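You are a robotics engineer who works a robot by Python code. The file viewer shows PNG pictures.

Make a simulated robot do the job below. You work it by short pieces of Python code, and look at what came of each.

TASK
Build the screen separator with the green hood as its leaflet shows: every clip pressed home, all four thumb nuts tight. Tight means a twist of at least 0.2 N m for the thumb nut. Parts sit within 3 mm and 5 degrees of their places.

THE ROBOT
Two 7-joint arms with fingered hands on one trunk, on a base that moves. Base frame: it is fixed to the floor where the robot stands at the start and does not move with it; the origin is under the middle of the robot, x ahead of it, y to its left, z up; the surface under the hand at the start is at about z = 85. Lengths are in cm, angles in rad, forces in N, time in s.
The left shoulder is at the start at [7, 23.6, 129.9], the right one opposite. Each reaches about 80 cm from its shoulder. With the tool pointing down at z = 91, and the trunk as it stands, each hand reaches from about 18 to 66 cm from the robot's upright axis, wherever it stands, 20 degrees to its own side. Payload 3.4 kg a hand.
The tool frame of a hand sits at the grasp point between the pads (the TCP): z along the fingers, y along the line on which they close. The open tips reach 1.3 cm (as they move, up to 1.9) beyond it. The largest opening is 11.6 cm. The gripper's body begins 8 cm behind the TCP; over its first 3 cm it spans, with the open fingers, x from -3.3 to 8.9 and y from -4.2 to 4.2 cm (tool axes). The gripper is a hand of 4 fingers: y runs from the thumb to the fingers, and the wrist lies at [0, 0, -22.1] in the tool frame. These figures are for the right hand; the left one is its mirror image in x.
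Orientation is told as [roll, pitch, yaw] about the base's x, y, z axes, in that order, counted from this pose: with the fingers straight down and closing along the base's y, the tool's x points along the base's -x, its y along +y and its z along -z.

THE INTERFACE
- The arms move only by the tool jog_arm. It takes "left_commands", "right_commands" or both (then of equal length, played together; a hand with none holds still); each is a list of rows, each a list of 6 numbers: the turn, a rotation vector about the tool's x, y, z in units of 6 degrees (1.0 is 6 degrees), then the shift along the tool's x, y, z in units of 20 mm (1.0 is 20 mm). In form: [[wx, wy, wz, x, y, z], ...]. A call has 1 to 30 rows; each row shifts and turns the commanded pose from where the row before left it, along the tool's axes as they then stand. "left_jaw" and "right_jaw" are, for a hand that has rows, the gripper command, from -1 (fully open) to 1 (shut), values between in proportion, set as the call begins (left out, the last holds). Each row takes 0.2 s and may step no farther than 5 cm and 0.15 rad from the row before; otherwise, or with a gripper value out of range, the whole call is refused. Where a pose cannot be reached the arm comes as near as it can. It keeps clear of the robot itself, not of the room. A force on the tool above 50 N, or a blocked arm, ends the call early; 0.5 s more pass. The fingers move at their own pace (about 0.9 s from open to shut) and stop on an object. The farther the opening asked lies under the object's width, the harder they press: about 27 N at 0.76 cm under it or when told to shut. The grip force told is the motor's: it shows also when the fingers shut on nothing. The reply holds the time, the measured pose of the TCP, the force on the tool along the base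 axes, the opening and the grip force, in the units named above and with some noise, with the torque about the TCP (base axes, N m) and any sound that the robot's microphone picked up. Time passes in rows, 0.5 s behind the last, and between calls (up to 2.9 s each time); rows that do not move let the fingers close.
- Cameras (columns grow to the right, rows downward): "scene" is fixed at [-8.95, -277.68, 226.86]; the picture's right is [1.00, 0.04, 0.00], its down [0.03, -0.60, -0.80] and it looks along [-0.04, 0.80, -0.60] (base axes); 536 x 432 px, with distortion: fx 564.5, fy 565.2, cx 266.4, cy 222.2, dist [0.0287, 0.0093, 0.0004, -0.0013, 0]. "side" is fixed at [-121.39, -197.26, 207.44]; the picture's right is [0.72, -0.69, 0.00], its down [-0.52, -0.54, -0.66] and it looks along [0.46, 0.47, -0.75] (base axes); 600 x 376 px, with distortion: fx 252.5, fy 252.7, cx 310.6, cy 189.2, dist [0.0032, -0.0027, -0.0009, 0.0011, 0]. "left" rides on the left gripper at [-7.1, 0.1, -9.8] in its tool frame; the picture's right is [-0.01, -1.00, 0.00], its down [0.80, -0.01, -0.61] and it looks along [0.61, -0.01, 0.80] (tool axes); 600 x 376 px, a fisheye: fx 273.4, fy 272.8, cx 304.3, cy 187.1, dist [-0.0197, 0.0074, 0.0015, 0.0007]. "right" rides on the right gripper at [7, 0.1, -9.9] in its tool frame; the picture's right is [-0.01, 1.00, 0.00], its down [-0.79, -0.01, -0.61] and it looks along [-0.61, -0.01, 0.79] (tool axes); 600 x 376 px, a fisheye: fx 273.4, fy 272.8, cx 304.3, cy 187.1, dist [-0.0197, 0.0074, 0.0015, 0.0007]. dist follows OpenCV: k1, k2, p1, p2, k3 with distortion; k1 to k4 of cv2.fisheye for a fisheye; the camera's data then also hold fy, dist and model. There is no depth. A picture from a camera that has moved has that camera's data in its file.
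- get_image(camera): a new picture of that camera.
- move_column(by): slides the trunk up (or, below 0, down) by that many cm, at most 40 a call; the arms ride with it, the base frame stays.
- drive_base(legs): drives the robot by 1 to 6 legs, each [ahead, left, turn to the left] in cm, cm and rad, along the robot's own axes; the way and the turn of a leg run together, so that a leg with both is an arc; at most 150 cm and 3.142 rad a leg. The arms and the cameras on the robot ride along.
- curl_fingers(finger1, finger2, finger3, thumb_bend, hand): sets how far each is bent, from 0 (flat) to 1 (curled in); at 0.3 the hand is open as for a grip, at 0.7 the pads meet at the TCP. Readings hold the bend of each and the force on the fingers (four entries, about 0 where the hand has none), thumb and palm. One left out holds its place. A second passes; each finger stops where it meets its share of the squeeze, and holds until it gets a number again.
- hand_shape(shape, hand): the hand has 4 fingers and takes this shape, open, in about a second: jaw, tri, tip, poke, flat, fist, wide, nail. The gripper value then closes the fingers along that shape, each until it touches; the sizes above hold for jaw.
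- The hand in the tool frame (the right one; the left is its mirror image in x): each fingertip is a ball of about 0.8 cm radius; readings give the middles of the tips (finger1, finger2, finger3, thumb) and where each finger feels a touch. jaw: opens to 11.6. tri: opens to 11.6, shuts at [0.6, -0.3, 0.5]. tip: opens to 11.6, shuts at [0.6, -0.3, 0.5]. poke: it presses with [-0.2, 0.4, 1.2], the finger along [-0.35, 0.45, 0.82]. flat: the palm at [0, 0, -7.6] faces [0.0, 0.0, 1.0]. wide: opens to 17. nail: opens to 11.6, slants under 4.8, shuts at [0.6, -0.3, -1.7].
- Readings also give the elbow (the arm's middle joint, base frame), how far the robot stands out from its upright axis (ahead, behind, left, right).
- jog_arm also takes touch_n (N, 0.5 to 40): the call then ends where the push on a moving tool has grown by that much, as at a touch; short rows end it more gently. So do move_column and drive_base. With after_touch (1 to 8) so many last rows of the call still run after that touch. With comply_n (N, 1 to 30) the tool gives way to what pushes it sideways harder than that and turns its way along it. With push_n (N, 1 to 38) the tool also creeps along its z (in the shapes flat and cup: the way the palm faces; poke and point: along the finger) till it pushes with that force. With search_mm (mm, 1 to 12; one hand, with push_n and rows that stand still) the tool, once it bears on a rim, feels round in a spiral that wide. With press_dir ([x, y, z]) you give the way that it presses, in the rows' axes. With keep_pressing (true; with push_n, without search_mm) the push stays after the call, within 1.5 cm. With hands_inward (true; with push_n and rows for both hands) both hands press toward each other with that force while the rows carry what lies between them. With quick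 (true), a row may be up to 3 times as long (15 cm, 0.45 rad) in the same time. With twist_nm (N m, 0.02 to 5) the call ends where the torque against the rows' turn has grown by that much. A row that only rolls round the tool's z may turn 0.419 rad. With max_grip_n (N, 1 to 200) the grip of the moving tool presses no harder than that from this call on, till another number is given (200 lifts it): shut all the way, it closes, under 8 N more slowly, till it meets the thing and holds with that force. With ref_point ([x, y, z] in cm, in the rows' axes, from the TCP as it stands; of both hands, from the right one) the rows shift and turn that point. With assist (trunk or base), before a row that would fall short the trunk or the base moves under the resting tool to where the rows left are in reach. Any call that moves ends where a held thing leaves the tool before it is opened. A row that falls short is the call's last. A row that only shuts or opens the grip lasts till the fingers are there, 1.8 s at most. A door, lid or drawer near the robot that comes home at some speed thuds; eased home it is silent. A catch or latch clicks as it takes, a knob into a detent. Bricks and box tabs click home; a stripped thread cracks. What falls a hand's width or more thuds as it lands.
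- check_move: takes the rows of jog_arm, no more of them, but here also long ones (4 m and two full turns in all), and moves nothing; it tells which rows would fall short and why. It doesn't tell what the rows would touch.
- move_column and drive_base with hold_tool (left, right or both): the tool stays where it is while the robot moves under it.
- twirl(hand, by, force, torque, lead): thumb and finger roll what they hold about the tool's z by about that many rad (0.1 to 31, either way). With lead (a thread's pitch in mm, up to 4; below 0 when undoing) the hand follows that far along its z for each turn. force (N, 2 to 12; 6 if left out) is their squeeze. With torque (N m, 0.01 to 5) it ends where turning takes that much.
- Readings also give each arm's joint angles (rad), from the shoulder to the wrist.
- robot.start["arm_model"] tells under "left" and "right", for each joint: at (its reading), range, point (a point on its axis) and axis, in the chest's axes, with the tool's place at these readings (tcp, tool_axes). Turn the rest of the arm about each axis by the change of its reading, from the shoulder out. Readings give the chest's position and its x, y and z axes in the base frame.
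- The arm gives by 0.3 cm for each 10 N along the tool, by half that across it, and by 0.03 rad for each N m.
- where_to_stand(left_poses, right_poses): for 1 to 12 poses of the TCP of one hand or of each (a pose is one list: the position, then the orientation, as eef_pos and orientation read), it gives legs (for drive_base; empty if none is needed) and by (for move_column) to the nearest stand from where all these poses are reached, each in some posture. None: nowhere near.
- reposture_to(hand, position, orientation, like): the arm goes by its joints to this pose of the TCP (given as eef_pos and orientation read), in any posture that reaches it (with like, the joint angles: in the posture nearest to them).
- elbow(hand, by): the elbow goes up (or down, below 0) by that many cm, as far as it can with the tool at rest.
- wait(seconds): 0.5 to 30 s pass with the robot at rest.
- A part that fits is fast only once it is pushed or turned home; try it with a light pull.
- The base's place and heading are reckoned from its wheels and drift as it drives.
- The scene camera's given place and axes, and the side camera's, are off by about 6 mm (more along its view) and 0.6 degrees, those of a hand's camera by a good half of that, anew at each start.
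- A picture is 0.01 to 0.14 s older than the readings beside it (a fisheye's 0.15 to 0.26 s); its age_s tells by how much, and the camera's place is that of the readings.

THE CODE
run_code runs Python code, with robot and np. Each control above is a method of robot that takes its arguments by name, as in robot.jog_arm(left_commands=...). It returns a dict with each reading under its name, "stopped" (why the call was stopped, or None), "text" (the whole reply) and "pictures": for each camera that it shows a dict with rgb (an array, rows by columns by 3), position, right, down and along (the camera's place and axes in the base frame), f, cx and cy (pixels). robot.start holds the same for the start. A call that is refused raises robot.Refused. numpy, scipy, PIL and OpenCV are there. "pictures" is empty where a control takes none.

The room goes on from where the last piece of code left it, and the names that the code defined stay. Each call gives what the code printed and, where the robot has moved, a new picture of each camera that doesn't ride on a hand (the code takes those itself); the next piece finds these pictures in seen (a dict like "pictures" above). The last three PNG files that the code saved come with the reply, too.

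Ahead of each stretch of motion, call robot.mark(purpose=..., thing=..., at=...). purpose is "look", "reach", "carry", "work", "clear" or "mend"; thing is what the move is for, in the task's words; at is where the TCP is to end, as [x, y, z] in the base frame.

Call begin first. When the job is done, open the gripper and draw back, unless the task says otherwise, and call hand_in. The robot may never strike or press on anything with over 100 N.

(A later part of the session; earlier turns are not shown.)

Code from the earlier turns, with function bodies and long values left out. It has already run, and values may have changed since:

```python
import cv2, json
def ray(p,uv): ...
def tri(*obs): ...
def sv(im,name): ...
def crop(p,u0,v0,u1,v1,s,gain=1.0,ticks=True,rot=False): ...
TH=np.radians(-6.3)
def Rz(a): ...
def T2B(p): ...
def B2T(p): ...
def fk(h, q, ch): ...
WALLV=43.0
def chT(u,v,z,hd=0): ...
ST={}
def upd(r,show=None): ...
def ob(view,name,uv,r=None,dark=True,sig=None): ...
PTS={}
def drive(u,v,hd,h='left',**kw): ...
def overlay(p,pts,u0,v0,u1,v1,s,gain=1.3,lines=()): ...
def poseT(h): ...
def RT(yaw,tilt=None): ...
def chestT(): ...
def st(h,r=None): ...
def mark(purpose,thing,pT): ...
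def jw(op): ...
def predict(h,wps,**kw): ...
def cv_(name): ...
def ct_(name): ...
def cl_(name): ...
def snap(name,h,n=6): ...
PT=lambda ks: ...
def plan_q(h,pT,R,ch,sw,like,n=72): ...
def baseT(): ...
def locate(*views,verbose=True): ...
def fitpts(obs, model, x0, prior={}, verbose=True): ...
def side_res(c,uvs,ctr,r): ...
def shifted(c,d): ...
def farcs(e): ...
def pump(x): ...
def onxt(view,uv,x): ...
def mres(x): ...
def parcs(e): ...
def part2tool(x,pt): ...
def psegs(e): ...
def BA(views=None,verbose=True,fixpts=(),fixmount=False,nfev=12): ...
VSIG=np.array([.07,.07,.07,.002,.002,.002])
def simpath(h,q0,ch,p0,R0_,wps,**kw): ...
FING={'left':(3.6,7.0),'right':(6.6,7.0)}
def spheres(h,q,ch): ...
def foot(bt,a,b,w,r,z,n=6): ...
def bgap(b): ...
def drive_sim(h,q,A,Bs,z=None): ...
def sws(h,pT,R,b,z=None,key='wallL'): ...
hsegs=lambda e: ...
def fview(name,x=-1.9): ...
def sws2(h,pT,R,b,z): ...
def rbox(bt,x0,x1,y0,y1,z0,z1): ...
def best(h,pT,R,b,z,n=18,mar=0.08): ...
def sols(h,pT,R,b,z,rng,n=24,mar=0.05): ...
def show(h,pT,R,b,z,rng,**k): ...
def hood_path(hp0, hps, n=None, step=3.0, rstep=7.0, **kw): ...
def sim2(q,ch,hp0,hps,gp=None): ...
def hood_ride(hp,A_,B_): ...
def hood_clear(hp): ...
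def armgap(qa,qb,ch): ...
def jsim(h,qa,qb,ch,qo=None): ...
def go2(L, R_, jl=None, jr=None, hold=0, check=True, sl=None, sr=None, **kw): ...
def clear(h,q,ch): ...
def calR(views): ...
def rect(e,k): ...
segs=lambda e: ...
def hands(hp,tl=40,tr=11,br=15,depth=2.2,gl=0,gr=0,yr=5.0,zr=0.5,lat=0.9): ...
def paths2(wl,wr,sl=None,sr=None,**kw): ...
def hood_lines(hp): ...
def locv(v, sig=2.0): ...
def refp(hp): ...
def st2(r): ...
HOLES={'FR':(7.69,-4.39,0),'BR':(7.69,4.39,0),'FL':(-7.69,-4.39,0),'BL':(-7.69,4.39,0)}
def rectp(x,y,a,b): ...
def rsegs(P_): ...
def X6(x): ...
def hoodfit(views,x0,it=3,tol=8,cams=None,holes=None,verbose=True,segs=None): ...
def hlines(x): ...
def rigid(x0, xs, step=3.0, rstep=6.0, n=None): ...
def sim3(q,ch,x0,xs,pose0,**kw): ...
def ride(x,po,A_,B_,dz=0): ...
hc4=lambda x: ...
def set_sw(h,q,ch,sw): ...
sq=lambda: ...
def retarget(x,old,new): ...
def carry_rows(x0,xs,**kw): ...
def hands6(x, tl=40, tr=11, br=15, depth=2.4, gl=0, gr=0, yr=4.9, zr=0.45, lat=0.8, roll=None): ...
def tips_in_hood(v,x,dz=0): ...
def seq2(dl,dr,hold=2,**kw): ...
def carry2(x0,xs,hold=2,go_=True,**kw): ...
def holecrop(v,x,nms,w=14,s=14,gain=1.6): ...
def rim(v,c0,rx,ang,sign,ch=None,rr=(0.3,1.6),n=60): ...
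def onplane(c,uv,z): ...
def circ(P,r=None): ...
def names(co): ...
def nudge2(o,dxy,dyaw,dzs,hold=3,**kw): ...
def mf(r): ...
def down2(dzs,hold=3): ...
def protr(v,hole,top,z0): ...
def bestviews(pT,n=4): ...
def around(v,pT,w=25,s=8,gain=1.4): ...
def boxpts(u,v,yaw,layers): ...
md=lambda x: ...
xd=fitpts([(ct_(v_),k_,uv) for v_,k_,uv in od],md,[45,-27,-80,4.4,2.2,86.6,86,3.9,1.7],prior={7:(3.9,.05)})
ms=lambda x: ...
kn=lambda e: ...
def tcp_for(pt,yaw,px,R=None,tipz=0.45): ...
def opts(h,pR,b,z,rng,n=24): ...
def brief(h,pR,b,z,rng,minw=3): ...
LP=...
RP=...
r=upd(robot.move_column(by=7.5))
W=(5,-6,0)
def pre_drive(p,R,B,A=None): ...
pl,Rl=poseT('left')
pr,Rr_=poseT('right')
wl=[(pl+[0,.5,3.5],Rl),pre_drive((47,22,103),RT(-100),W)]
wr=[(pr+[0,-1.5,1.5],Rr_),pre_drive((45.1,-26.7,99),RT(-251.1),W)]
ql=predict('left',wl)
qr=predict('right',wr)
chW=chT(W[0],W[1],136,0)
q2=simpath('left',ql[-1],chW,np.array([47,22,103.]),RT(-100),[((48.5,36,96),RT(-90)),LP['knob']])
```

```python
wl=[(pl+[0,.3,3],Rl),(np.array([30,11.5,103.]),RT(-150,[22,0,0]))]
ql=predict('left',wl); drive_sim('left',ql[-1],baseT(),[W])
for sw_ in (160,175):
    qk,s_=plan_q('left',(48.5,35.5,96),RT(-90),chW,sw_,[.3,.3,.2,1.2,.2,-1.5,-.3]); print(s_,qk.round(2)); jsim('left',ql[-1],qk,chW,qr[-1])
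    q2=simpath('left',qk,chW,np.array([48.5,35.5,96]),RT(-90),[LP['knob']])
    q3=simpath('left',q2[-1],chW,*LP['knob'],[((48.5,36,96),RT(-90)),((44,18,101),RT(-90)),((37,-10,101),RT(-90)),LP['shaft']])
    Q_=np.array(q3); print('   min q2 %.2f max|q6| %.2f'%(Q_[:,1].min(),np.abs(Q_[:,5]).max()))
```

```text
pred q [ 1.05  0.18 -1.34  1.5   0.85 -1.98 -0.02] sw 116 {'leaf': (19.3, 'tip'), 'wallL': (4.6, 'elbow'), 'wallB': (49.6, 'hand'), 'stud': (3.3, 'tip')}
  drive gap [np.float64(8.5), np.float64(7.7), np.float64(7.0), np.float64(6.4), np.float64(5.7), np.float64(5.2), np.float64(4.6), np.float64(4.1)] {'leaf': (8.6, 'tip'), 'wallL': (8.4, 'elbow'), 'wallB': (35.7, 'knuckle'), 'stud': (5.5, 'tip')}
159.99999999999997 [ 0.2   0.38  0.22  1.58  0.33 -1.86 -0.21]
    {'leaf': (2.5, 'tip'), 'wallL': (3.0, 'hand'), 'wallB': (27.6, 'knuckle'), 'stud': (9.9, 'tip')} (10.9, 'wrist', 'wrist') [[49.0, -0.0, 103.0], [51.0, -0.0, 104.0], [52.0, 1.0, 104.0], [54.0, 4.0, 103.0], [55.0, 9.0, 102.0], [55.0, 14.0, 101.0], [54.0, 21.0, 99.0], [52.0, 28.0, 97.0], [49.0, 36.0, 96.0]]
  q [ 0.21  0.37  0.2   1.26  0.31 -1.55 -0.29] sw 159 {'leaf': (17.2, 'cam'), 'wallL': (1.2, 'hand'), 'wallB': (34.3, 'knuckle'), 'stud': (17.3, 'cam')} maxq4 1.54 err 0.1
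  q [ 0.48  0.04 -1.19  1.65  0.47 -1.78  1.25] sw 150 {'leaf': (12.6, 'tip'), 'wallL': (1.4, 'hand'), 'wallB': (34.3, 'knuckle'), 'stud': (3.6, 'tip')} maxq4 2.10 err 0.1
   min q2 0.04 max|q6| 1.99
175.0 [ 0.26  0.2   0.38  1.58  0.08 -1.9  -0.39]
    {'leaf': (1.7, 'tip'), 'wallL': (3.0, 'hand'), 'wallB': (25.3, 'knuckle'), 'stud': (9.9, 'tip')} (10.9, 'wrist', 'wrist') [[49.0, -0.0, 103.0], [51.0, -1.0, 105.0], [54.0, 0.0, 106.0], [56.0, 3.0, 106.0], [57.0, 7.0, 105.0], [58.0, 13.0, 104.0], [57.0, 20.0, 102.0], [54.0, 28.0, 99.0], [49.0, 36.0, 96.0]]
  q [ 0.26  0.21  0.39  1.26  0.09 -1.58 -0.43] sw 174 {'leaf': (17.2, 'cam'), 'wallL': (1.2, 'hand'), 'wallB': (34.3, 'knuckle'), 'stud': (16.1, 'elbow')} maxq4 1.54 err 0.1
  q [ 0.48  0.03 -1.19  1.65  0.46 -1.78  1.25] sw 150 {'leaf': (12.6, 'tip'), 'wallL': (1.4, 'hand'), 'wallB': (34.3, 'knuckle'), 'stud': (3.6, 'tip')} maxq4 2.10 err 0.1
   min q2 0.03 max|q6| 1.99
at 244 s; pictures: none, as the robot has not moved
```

```python
c0=chestT(); ch1=(c0[0],c0[1],140,c0[3]); dz=140-c0[2]; chW=chT(W[0],W[1],140,0)
qL=np.array(ST['left_joint angles']); qR=np.array(ST['right_joint angles'])
for tgt,Rt in (((30,13,102),RT(-150,[15,-12,0])),((29,16,101),RT(-130,[10,-12,0])),((28,19,100),RT(-110,[5,-12,0]))):
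    print(tgt)
    ql=simpath('left',qL,ch1,pl+[0,0,dz],Rl,[(np.array(tgt,float),Rt)]); drive_sim('left',ql[-1],baseT(),[W],z=140)
    t_,T_,_,_=fk('left',ql[-1],chW); p1,R1=B2T(t_),Rz(-TH)@T_; print('  post',p1)
    q2=simpath('left',ql[-1],chW,p1,R1,[((48.5,35.5,95),RT(-90)),LP['knob']])
    q3=simpath('left',q2[-1],chW,*LP['knob'],[((48.5,36,94),RT(-90)),((46,18,99.5),RT(-90)),((39,-10,99.5),RT(-90)),LP['shaft']])
    Q_=np.array(q3); print('   min q2 %.2f max|q6| %.2f'%(Q_[:,1].min(),np.abs(Q_[:,5]).max()), 'elbow wall',min(WALLV-B2T(fk('left',q_,chW)[2][3])[1]-6.5 for q_ in q2+q3))
```

```text
(30, 13, 102)
  q [ 0.55  0.23 -0.98  1.71  0.25 -1.87 -0.28] sw 143 {'leaf': (21.0, 'tip'), 'wallL': (4.3, 'elbow'), 'wallB': (50.2, 'hand'), 'stud': (4.3, 'tip')} maxq4 1.74 err 0.3
  drive gap [np.float64(8.5), np.float64(7.7), np.float64(7.0), np.float64(6.4), np.float64(5.7), np.float64(5.2), np.float64(4.6), np.float64(4.1)] {'leaf': (8.4, 'tip'), 'wallL': (8.1, 'elbow'), 'wallB': (36.2, 'knuckle'), 'stud': (4.5, 'tip')}
  post [ 49.71   1.38 102.23]
  q [ 0.24  0.58 -0.18  1.09  0.62 -1.32 -0.12] sw 135 {'leaf': (6.8, 'tip'), 'wallL': (1.2, 'hand'), 'wallB': (33.9, 'knuckle'), 'stud': (6.3, 'tip')} maxq4 1.81 err 0.0
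  q [ 0.17 -0.11 -0.93  1.54  0.07 -1.74  0.95] sw 175 {'leaf': (10.3, 'tip'), 'wallL': (1.5, 'hand'), 'wallB': (34.4, 'knuckle'), 'stud': (2.4, 'tip')} maxq4 1.91 err 0.0
   min q2 -0.11 max|q6| 1.93 elbow wall 2.580469398860089
(29, 16, 101)
  q [ 0.4   0.3  -0.81  1.82  0.24 -1.8  -0.06] sw 148 {'leaf': (21.0, 'tip'), 'wallL': (3.7, 'elbow'), 'wallB': (50.3, 'hand'), 'stud': (4.1, 'tip')} maxq4 1.82 err 0.3
  drive gap [np.float64(8.5), np.float64(7.7), np.float64(7.0), np.float64(6.4), np.float64(5.7), np.float64(5.2), np.float64(4.6), np.float64(4.1)] {'leaf': (7.9, 'tip'), 'wallL': (6.5, 'elbow'), 'wallB': (35.3, 'knuckle'), 'stud': (3.5, 'tip')}
  post [ 49.24   4.51 101.23]
  q [ 0.24  0.57 -0.16  1.09  0.6  -1.33 -0.13] sw 136 {'leaf': (7.0, 'tip'), 'wallL': (1.2, 'hand'), 'wallB': (34.1, 'knuckle'), 'stud': (5.4, 'tip')} maxq4 1.85 err 0.0
  q [ 0.16 -0.12 -0.92  1.54  0.05 -1.74  0.93] sw 176 {'leaf': (10.3, 'tip'), 'wallL': (1.5, 'hand'), 'wallB': (34.4, 'knuckle'), 'stud': (2.4, 'tip')} maxq4 1.91 err 0.0
   min q2 -0.12 max|q6| 1.93 elbow wall 2.9429327797282525
(28, 19, 100)
  q [ 0.26  0.34 -0.63  1.89  0.26 -1.73  0.16] sw 152 {'leaf': (21.0, 'tip'), 'wallL': (3.2, 'elbow'), 'wallB': (50.3, 'hand'), 'stud': (5.2, 'tip')} maxq4 1.89 err 0.3
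  drive gap [np.float64(8.5), np.float64(7.7), np.float64(7.0), np.float64(6.4), np.float64(5.7), np.float64(5.2), np.float64(4.6), np.float64(4.1)] {'leaf': (7.7, 'tip'), 'wallL': (5.6, 'elbow'), 'wallB': (35.0, 'knuckle'), 'stud': (2.4, 'tip')}
  post [ 48.78   7.64 100.23]
  q [ 0.24  0.56 -0.15  1.09  0.59 -1.33 -0.14] sw 137 {'leaf': (7.2, 'tip'), 'wallL': (1.2, 'hand'), 'wallB': (34.4, 'knuckle'), 'stud': (4.8, 'tip')} maxq4 1.89 err 0.0
  q [ 0.15 -0.13 -0.91  1.54  0.04 -1.74  0.93] sw 177 {'leaf': (10.3, 'tip'), 'wallL': (1.5, 'hand'), 'wallB': (34.4, 'knuckle'), 'stud': (2.4, 'tip')} maxq4 1.91 err 0.0
   min q2 -0.13 max|q6| 1.93 elbow wall 3.1489441471899937
at 244 s; pictures: none, as the robot has not moved
```

```python
qk,s_=plan_q('left',(48.5,35.0,95.5),RT(-90),chW,165,[.3,.3,.2,1.2,.2,-1.5,-.3]); print(s_,qk.round(2)); jsim('left',ql[-1],qk,chW)
mark('reach','knob and display',[48.5,37.3,86.4])
r=upd(robot.move_column(by=round(140-chestT()[2],1)))
pl,Rl=poseT('left'); pr,Rr_=poseT('right')
wl=[(np.array([28.5,18,101.5]),RT(-112,[5,-12,0]))]; wr=[pre_drive((45.1,-26.7,99.5),RT(-251.1),W)]
predict('left',wl); predict('right',wr)
L_,R_=paths2(wl,wr); print(len(L_))
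r=go2(L_,R_,jl=1-2*3.8/17,jr=jw(3.8),hold=0)
for h in ('left','right'): drive_sim(h,np.array(ST[h+'_joint angles']),baseT(),[W]); print(ST[h+'_shape'],ST[h+'_fingertips'])
```

```text
165.00000000000003 [ 0.19  0.29  0.25  1.48  0.23 -1.74 -0.27]
    {'leaf': (5.5, 'tip'), 'wallL': (3.5, 'hand'), 'wallB': (30.6, 'knuckle'), 'stud': (5.4, 'tip')}  [[49.0, 8.0, 100.0], [50.0, 11.0, 100.0], [52.0, 15.0, 100.0], [52.0, 18.0, 99.0], [53.0, 22.0, 99.0], [52.0, 26.0, 98.0], [51.0, 29.0, 97.0], [50.0, 32.0, 97.0], [49.0, 35.0, 95.0]]
pred q [ 0.31  0.32 -0.65  1.9   0.28 -1.79  0.14] sw 152 {'leaf': (21.0, 'tip'), 'wallL': (3.4, 'elbow'), 'wallB': (50.2, 'hand'), 'stud': (5.3, 'tip')}
pred q [ 1.31  0.95 -1.85  1.95 -1.92  1.18  0.76] sw 83 {'leaf': (21.0, 'tip'), 'wallL': (48.0, 'knuckle'), 'wallB': (44.0, 'cam'), 'stud': (6.0, 'tip')}
12
left t 248.2 T [ 28.55  18.09 101.67] rpyT [   9.57    8.88 -111.15] F [-0.39 -0.15 -0.2 ] M [-0.02 -0.04  0.01] open 3.71 gf 0.0 ff [0.1, 0.1, 0.1, 0.1, 0.0, 0.0]
    q [ 0.31  0.33 -0.65  1.89  0.29 -1.77  0.15] sw 151 elbT [ -1.7   31.26 115.49] {'leaf': (27.0, 'tip'), 'wallL': (5.1, 'elbow'), 'wallB': (55.3, 'knuckle'), 'stud': (6.7, 'tip')} chestT [-13.07  -1.96 140.  ] hd 10.0
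right t 248.2 T [ 29.38 -16.17  99.57] rpyT [ -0.34   0.06 118.83] F [-0.19  0.78  0.2 ] M [ 0.02 -0.01  0.01] open 3.87 gf 0.0 ff [0.1, 0.0, 0.1, 0.0, 0.1, 0.1]
    q [ 1.3   0.95 -1.85  1.95 -1.93  1.18  0.76] sw 83 elbT [ 18.01 -41.6  134.32] {'leaf': (23.6, 'tip'), 'wallL': (53.2, 'knuckle'), 'wallB': (53.4, 'knuckle'), 'stud': (7.2, 'tip')} chestT [-13.07  -1.96 140.  ] hd 10.0
     ["left joints allow a turn about the tool's z of: [3.665, -1.92]", "right joints allow a turn about the tool's z of: [2.269, -3.84]", 'stops so far: 1']
  drive gap [np.float64(8.5), np.float64(7.7), np.float64(7.0), np.float64(6.4), np.float64(5.7), np.float64(5.2), np.float64(4.6), np.float64(4.1)] {'leaf': (8.1, 'tip'), 'wallL': (5.7, 'elbow'), 'wallB': (34.6, 'knuckle'), 'stud': (3.9, 'tip')}
wide [[-1.9, 2.68, 0.55], [1.89, 2.69, 0.54], [1.9, -2.72, 0.43], [-1.91, -2.72, 0.51]]
  drive gap [np.float64(8.5), np.float64(7.7), np.float64(7.0), np.float64(6.4), np.float64(5.7), np.float64(5.2), np.float64(4.6), np.float64(4.1)] {'leaf': (10.7, 'tip'), 'wallL': (53.8, 'knuckle'), 'wallB': (38.3, 'knuckle'), 'stud': (7.7, 'tip')}
jaw [[1.93, 2.67, 0.45], [-1.93, 2.71, 0.49], [-1.82, -2.63, 0.55], [1.92, -2.68, 0.45]]
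at 248 s; pictures: scene, side
```

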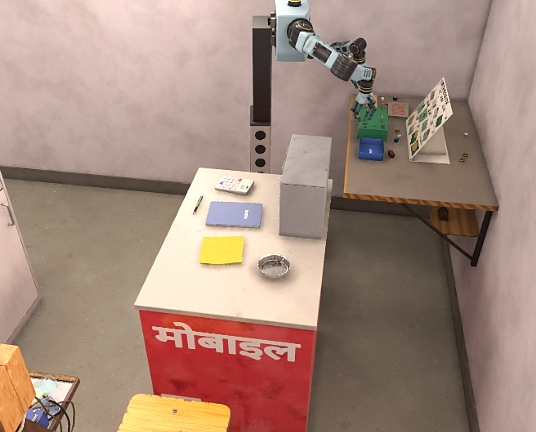

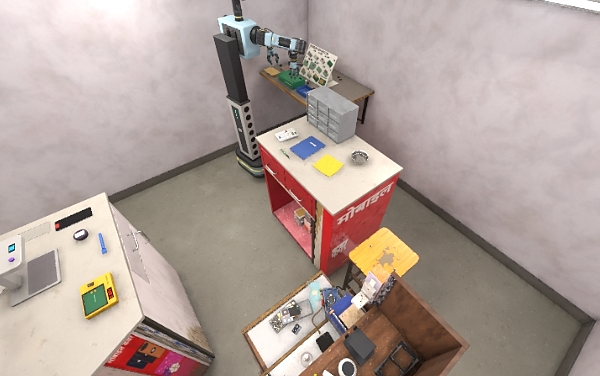

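```python
snap('L79','left'); snap('R79','right')
r=drive(*W); st('right',r)
snap('L80','left'); snap('R80','right')
ks=['sFRt','sFLt','sBLt','sBRt','nutA','spA','leafBR','leafBL','spC','nut3']
sv(np.vstack([overlay(cv_(v_),{k:PTS[k] for k in ks},0,0,600,376,2) for v_ in ('L79','L80')]),'/tmp/a.png'); sv(np.vstack([overlay(cv_(v_),{k:PTS[k] for k in ks},0,0,600,376,2) for v_ in ('R79','R80')]),'/tmp/b.png')
```

```text
leg [18.09 -5.05 -0.17]
left t 250.7 T [ 50.04   6.98 101.68] rpyT [   9.57    8.94 -121.12] F [-0.41  0.05  0.8 ] M [-0.02 -0.    0.  ] open 3.71 gf 0.3 ff [0.1, 0.1, 0.0, 0.0, 0.0, 0.0]
    q [ 0.31  0.33 -0.65  1.89  0.29 -1.78  0.15] sw 151 elbT [ 22.82  25.37 115.46] {'leaf': (7.6, 'tip'), 'wallL': (11.2, 'elbow'), 'wallB': (34.1, 'knuckle'), 'stud': (7.2, 'tip')} chestT [  5.51  -5.63 139.88] hd -0.1
     ['stops so far: 1']
odo [4.41, -5.47, -0.119] stance 15
right t 250.7 T [ 44.9  -26.94  99.6 ] rpyT [ -0.17   0.17 108.75] F [-0.08 -0.21 -0.3 ] M [-0.    0.02 -0.03] open 3.87 gf 0.0 ff [0.0, 0.0, 0.1, 0.0, 0.1, 0.1]
    q [ 1.3   0.96 -1.84  1.95 -1.93  1.18  0.75] sw 83 elbT [ 29.36 -50.11 134.26] {'leaf': (10.2, 'tip'), 'wallL': (64.9, 'knuckle'), 'wallB': (37.8, 'knuckle'), 'stud': (19.9, 'tip')} chestT [  5.51  -5.63 139.88] hd -0.1
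     ['stops so far: 1']
at 251 s; pictures: scene, side, a.png, b.png
```

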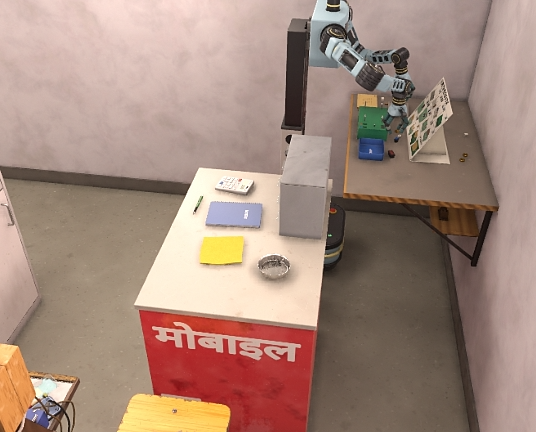

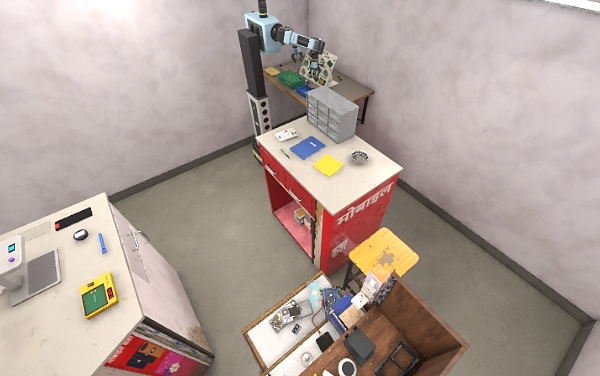

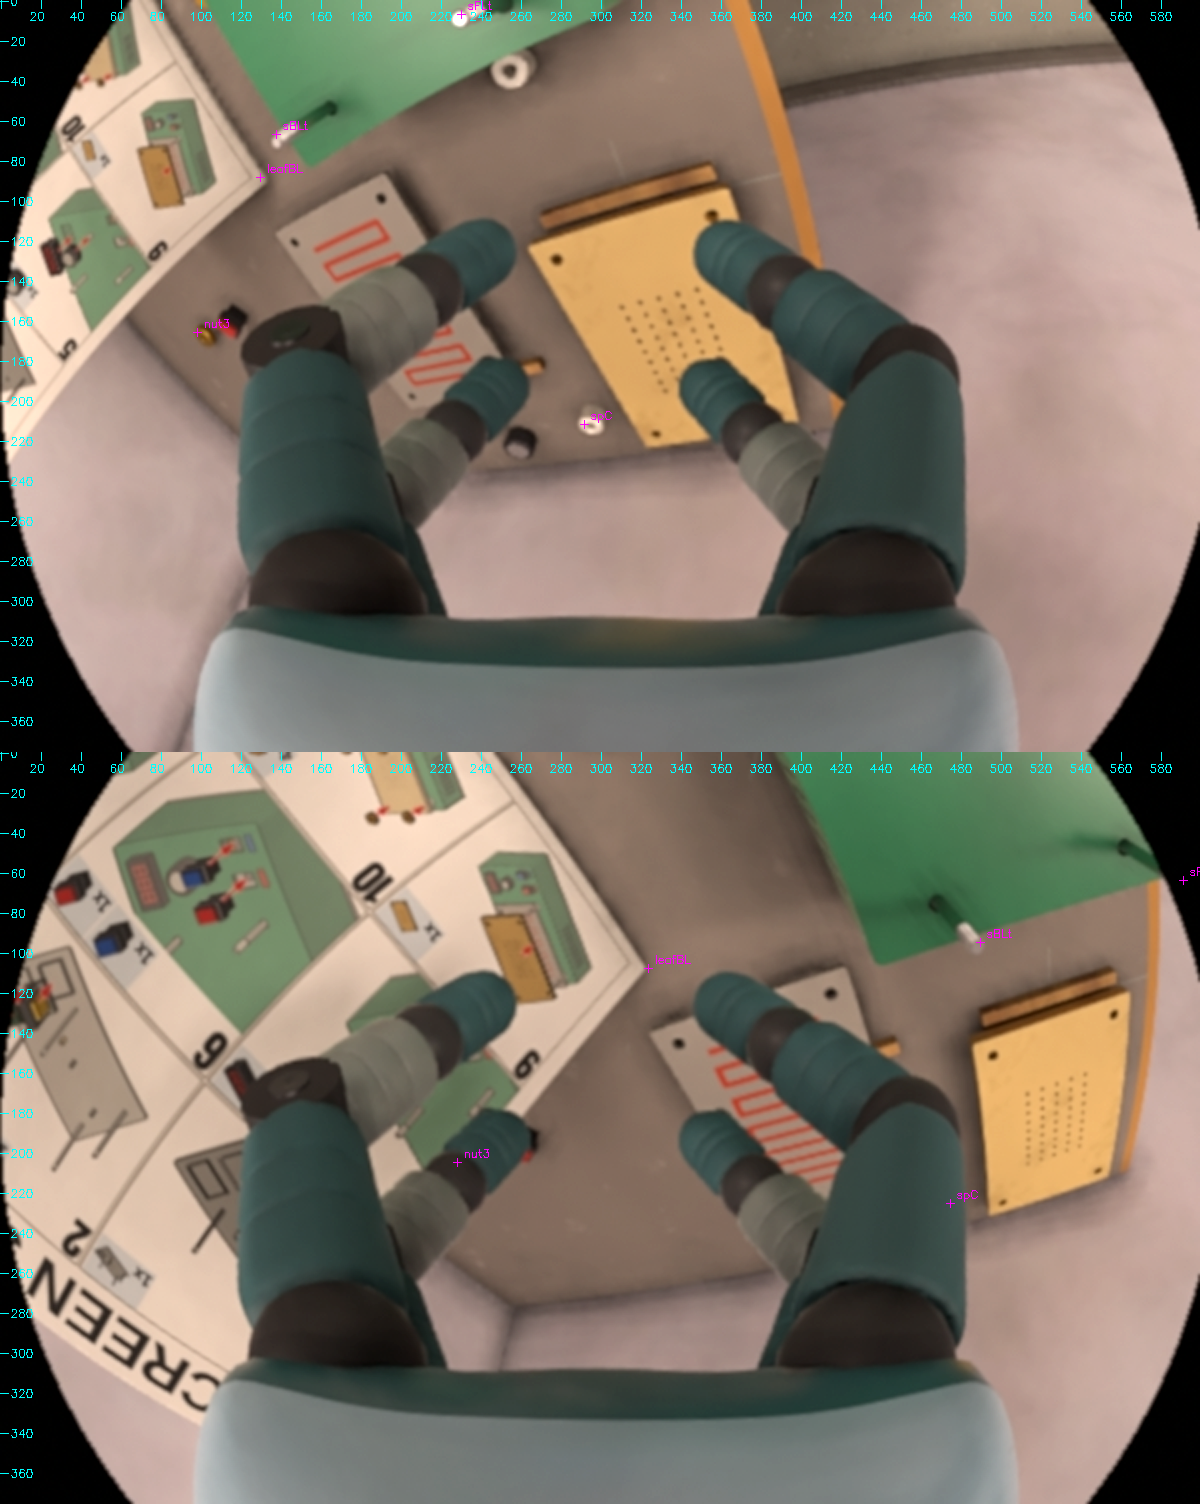

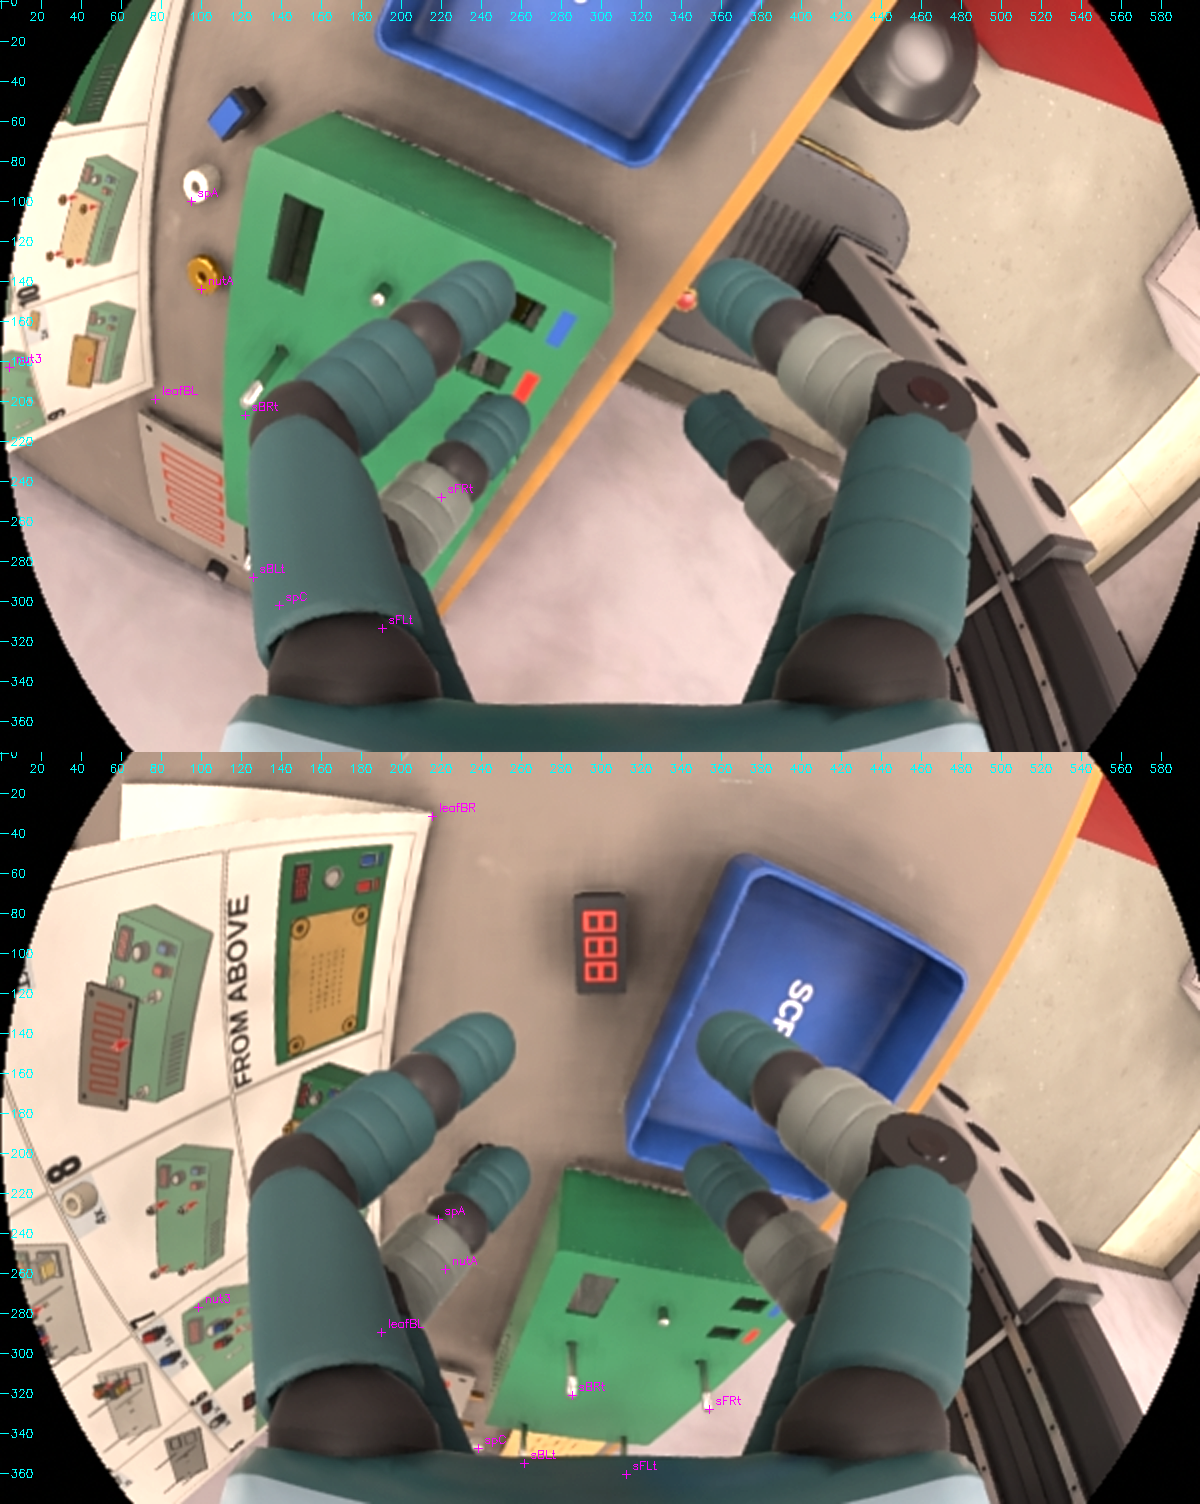

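```python
PTS['sFLt']=T2B([30.93,10.36,95.72]); PTS['sBLt']=T2B([39.70,10.39,95.72]); PTS['sBRt']=T2B([39.77,-4.96,95.72]); PTS['sFRt']=T2B([30.97,-5.0,95.72])
def tiles(v,uvs,w=20,s=10,gain=1.3,pts=None):
    c=cv_(v); out=[]
    for uv in uvs:
        u0=int(np.clip(uv[0]-w,0,600-2*w)); v0=int(np.clip(uv[1]-w,0,376-2*w)); im=overlay(c,{k:PTS[k] for k in (pts or ks)},u0,v0,u0+2*w,v0+2*w,s,gain); cv2.putText(im,v,(im.shape[1]-50,im.shape[0]-8),0,0.6,(255,255,0),2); out.append(im)
    return np.hstack(out)
sv(np.vstack([tiles('R80',[(215,31),(286,308),(352,315),(331,281)],gain=1.0),tiles('L80',[(323,108),(478,86),(440,105),(565,50)]),tiles('R79',[(97,92),(101,136),(132,188),(189,147)],gain=1.0)]),'/tmp/a.png')
sv(np.vstack([tiles('L79',[(229,10),(150,62),(130,88),(255,35)]),tiles('L79',[(295,210),(260,220),(103,167),(117,160)]),tiles('R78',[(222,88),(231,212),(310,145),(80,97)],w=25,s=8,gain=1.0)]),'/tmp/b.png')
```

```text
at 251 s; pictures: a.png, b.png
```

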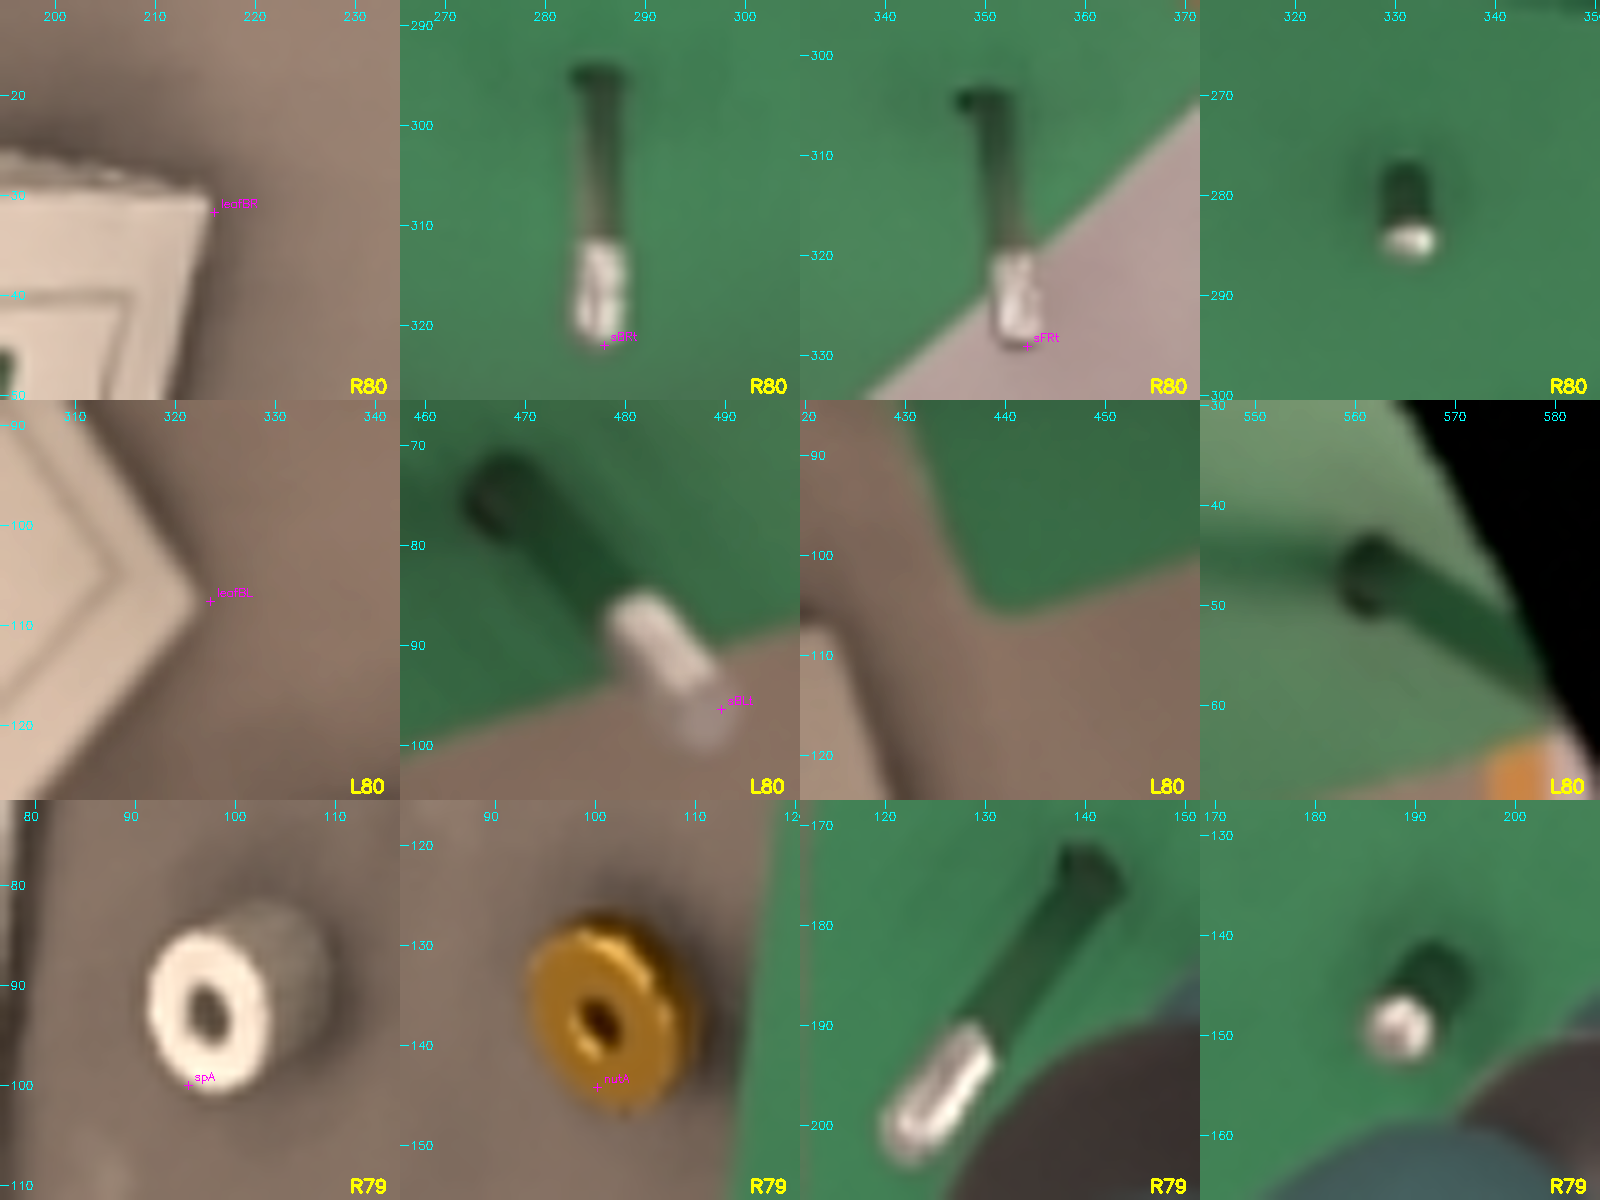

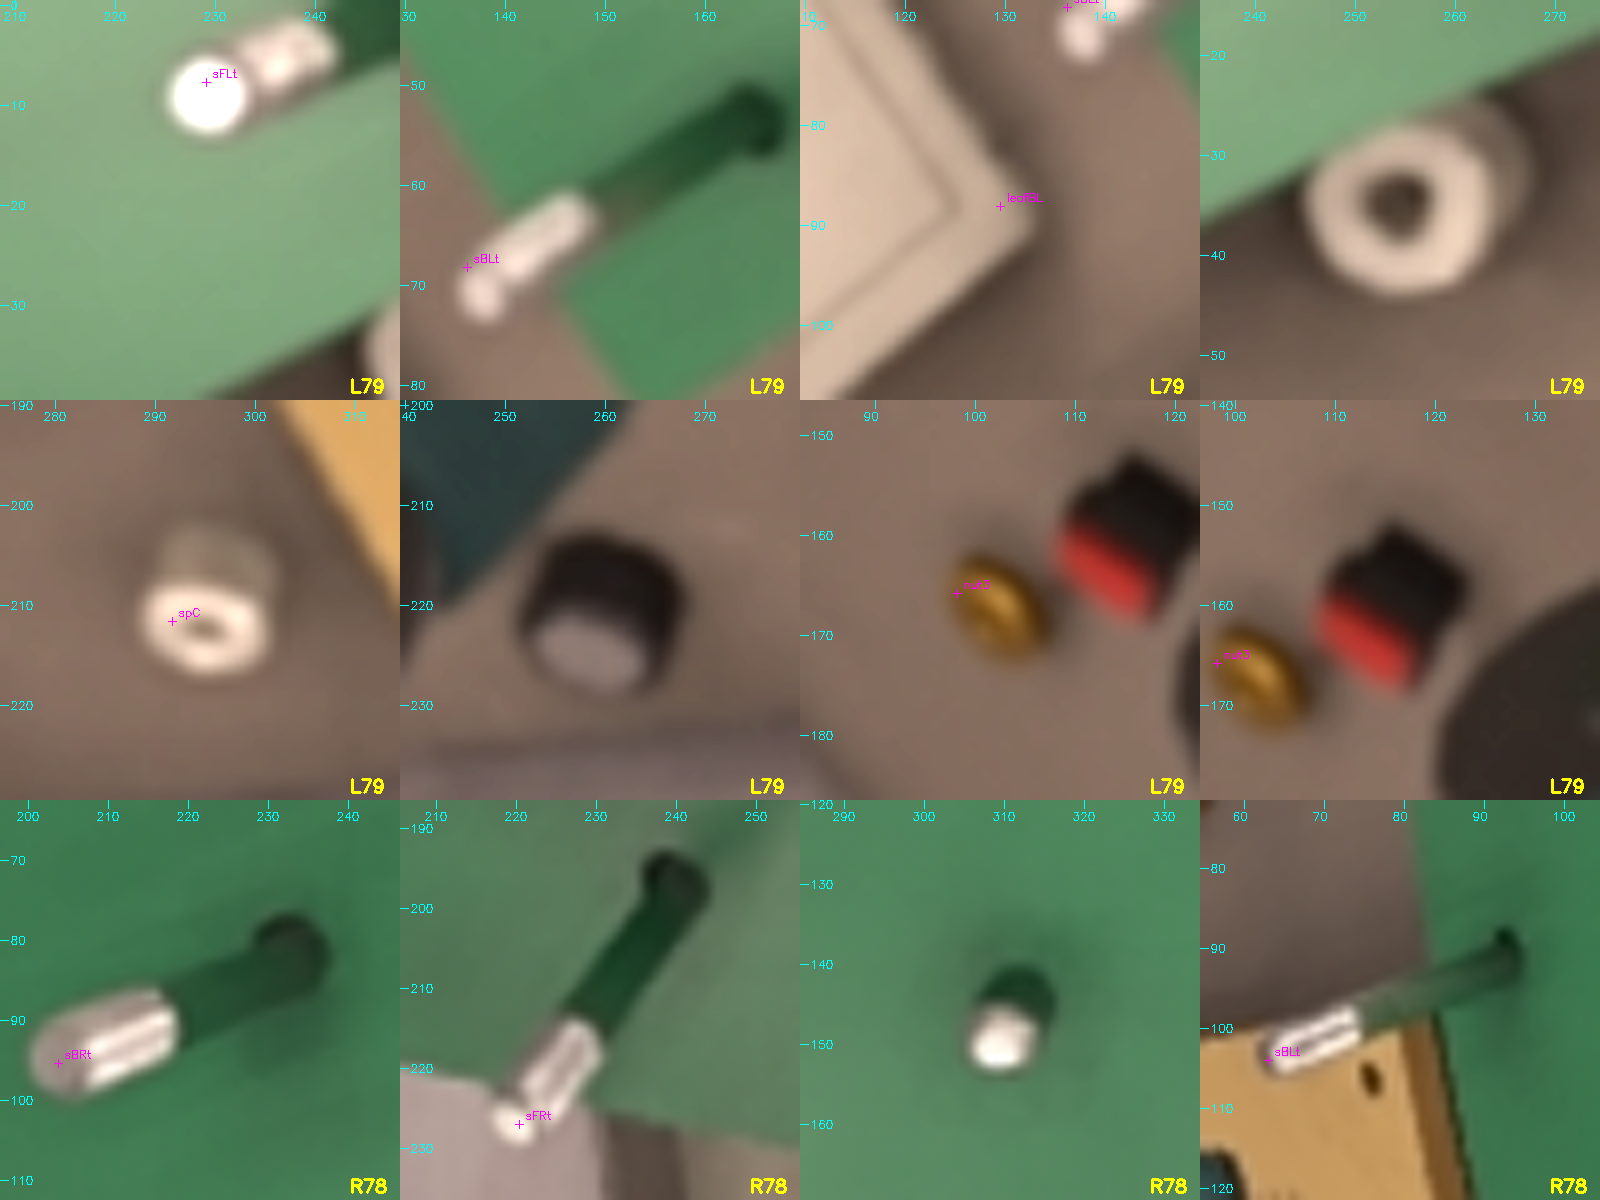

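```python
xH=np.array([35.34,2.66,92.05,0,0,-90.0]); RH,tH=X6(xH)
for k_ in ('BL','BR','FL','FR'): PTS['o'+k_]=T2B(RH@np.array(HOLES[k_])+tH)
PTS['shaft']=T2B(RH@np.array([13.12,.55,.78])+tH); PTS['spB']=T2B([34.4,13.14,86.28]); PTS['knob']=T2B([48.52,39.2,86.55])
new={'R80':dict(leafBR=(216,30),sBRt=(285.5,321.7),sFRt=(353.2,328.6),oBR=(285.3,295),oFR=(350,304.6),shaft=(331.2,285)),
'L80':dict(leafBL=(322.8,107.8),sBLt=(488.2,98),oBL=(468,75.2),oFL=(561.5,47)),
'R79':dict(spA=(97.4,92.8),nutA=(100.3,137.7),sBRt=(122,201.3),oBR=(140.7,175.3),shaft=(187.8,150)),
'L79':dict(sFLt=(229.2,9),sBLt=(137.8,71.2),oBL=(165,53.7),leafBL=(133.3,90),spB=(254.2,35.3),spC=(295,212.3),knob=(258.5,224.7),nut3=(101.7,168)),
'R78':dict(sBRt=(203.2,95.3),oBR=(232.8,81.5),sFRt=(219.6,226.7),oFR=(240,197),shaft=(309.3,150.3),sBLt=(62.7,103.7),oBL=(92.7,91.2))}
for v_ in new:
    for k_,uv in new[v_].items(): ob(v_,k_,uv,sig=.5)
locate('L80','R80'); print(baseT())
for v_ in ('R78','L79','R79'): locv(v_,sig=4)
for k_ in ('shaft','oBR','oFR','oBL','sBRt','sFRt','sBLt'):
    o_=[(ct_(v_),new[v_][k_]) for v_ in new if k_ in new[v_]]; print(k_,B2T(PTS[k_]),*tri(*o_))
print(VSIG)
```

```text
{15: [0.1947, -0.3716, 0.0119]}
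L80 rms 0.45 [0.032, -0.049, 0.012, -0.0, -0.0, -0.0] []
R80 rms 0.78 [-0.033, 0.049, -0.007, 0.001, 0.0, 0.002] [('shaft', [1.7, -1.3])]
tool [ 44.9  -26.88  99.6 ] [ -0.15   0.11 109.13]
(np.float64(5.3318010668603755), np.float64(-5.715202147339384), np.float64(0.16523253422723647))
R78 ve [-0.05, -0.142, 0.085, -0.002, 0.001, -0.0] res [[-1.1, -0.8], [0.2, 1.8], [-0.6, -1.2], [0.2, 0.4], [1.1, 0.3], [-0.1, -0.1], [0.5, 0.2]] tool [ 36.33 -11.1   98.06] [ -12.32    6.75 -178.61]
L79 ve [0.002, -0.123, 0.032, -0.002, -0.003, -0.014] res [[0.6, 1.4], [0.5, -0.1], [-0.3, -1.0], [-1.3, 0.5], [-0.1, -1.4], [-0.2, 0.1], [-0.4, 0.1], [-0.2, -0.1]] tool [ 28.54  17.9  101.67] [   9.81    8.89 -111.89]
R79 ve [-0.204, 0.174, 0.37, 0.002, -0.002, 0.005] res [[-1.1, 2.7], [0.4, 2.0], [-0.6, 0.3], [0.2, -0.6], [0.7, -2.4]] tool [ 29.25 -16.07  99.96] [ -0.48  -0.01 119.08]
shaft [ 35.89 -10.46  92.83] [ 35.95 -10.34  92.93] [0.0897961270579516, 0.08033129817472158, 0.0687760843362099]
oBR [39.73 -5.03 92.05] [39.8  -4.94 91.98] [0.007614818981119424, 0.05194273619710468, 0.057747523965658465]
oFR [30.95 -5.03 92.05] [30.98 -5.02 92.06] [0.005469884131564495, 0.005469884131559095]
oBL [39.73 10.35 92.05] [39.77 10.43 92.03] [0.0263937618865915, 0.010374722575033954, 0.02127435799652114]
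sBRt [39.77 -4.96 95.72] [39.7  -5.05 95.74] [0.03986586544166347, 0.005350892080055999, 0.03582586284987279]
sFRt [30.97 -5.   95.72] [30.86 -5.   95.66] [0.03411698137407613, 0.034116981374069134]
sBLt [39.7  10.39 95.72] [39.69 10.37 95.75] [0.015675670945111058, 0.014859559492985886, 0.021875473404854715]
[0.07 0.07 0.07 0.   0.   0.  ]
at 251 s; pictures: none, as the robot has not moved
```

```python
xH=np.array([35.37,2.69,92.03,0,0,-89.8]); RH,tH=X6(xH); H2T=lambda p:RH@np.array(p,float)+tH
for k_ in ('BL','BR','FL','FR'): PTS['o'+k_]=T2B(H2T(HOLES[k_]))
PTS['shaft']=T2B(H2T([13.12,.55,.82])); print(PT(['shaft','oBR','oFR','oBL','oFL']))
sv(np.hstack([crop(ct_('R80'),270,60,330,130,10,1.6),crop(ct_('R78'),495,25,565,95,10,1.4)]),'/tmp/a.png')
print('bin',tri((ct_('R80'),(369,52)),(ct_('R78'),(576,127))),tri((ct_('R80'),(313,197)),(ct_('R78'),(427,75)),(ct_('R79'),(188,20))))
```

```text
{'shaft': array([ 35.97, -10.43,  92.85]), 'oBR': array([39.79, -4.98, 92.03]), 'oFR': array([31.01, -5.02, 92.03]), 'oBL': array([39.73, 10.4 , 92.03]), 'oFL': array([30.95, 10.36, 92.03])}
bin (array([ 41.12, -32.68,  88.56]), [0.5305912564843641, 0.5305912564843612]) (array([ 40.91, -17.95,  88.01]), [0.20057982091732937, 0.23165431779471382, 0.26008505088553885])
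at 251 s; pictures: a.png
```

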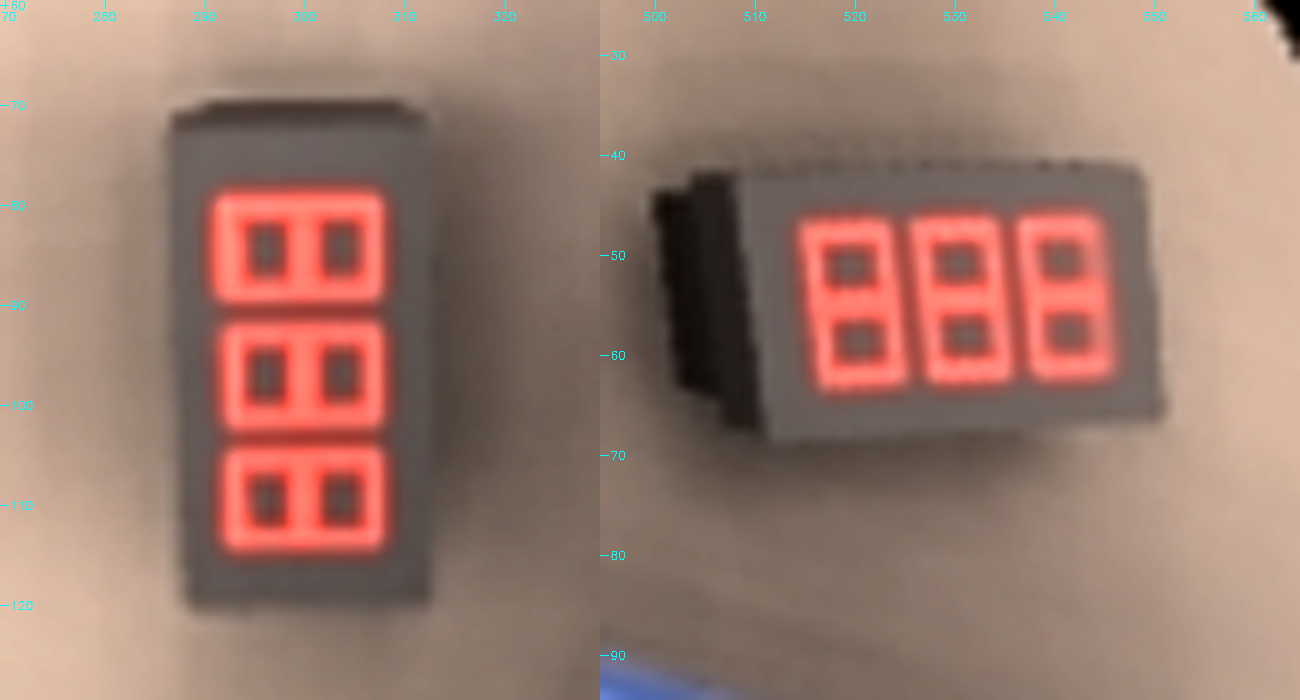

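```python
od=[('R80','Tb',(286.3,72.3)),('R80','Tc',(312.5,72.3)),('R80','Td',(312.7,120.2)),('R80','Ta',(288,120.3)),
    ('R78','Ta',(508,41.5)),('R78','Tb',(548.7,40.7)),('R78','Tc',(551.3,66.3)),('R78','Td',(511,68.8)),('R78','Ma',(503.3,41.8)),('R78','Md',(506.7,67.3)),('R78','Ba',(499.5,43.3)),('R78','Bd',(502.3,63))]
xd=fitpts([(ct_(v_),k_,uv) for v_,k_,uv in od],md,xd,prior={7:(3.9,.05)})
print([onplane(ct_('R80'),uv,87.2) for uv in ((286.3,72.3),(312.5,72.3),(312.7,120.2),(288,120.3))])
sv(np.hstack([crop(ct_('R80'),300,40,400,215,5,1.2),np.vstack([crop(ct_('R78'),410,60,590,145,5,1.2),crop(ct_('R72'),420,70,600,160,5,1.2)])]),'/tmp/a.png')
c=cl_('R80')
def onx(c,uv,x):
    d=ray(c,uv); return c['position']+d*(x-c['position'][0])/d[0]
for nm,uv in dict(tip=(367,149),j1=(388,163),mid=(425,182),kn=(463,198),outer1=(402,149),outer2=(445,170),outer3=(487,197),inner1=(376,178),inner2=(420,200)).items(): print(nm,onx(c,uv,1.9))
```

```text
x [45.106, -26.874, -70.367, 4.36, 2.172, 87.122, 86.299, 3.915, 1.741] 
sd [0.015, 0.014, 0.348, 0.03, 0.031, 0.031, 0.065, 0.041, 0.051] 
res [0.6, 0.2, 1.3, -0.3, 1.1, 0.1, 0.8, 0.4, -0.1, 0.0, -0.0, -0.5, -0.2, -0.5, 0.4, -0.6, -0.0, -0.6, 0.1, -0.3, 0.1, -0.1, 0.1, -0.2, 0.1]
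[array([ 46.91, -28.58,  87.2 ]), array([ 44.92, -29.25,  87.2 ]), array([ 43.46, -25.19,  87.2 ]), array([ 45.48, -24.5 ,  87.2 ])]
tip [1.9  2.67 0.19]
j1 [ 1.9   3.3  -0.89]
mid [ 1.9   4.43 -2.14]
kn [ 1.9   5.64 -3.09]
outer1 [1.9  4.26 0.26]
outer2 [ 1.9   5.67 -1.33]
outer3 [ 1.9   6.81 -3.07]
inner1 [ 1.9   2.59 -1.89]
inner2 [ 1.9   3.86 -3.13]
at 251 s; pictures: a.png
```

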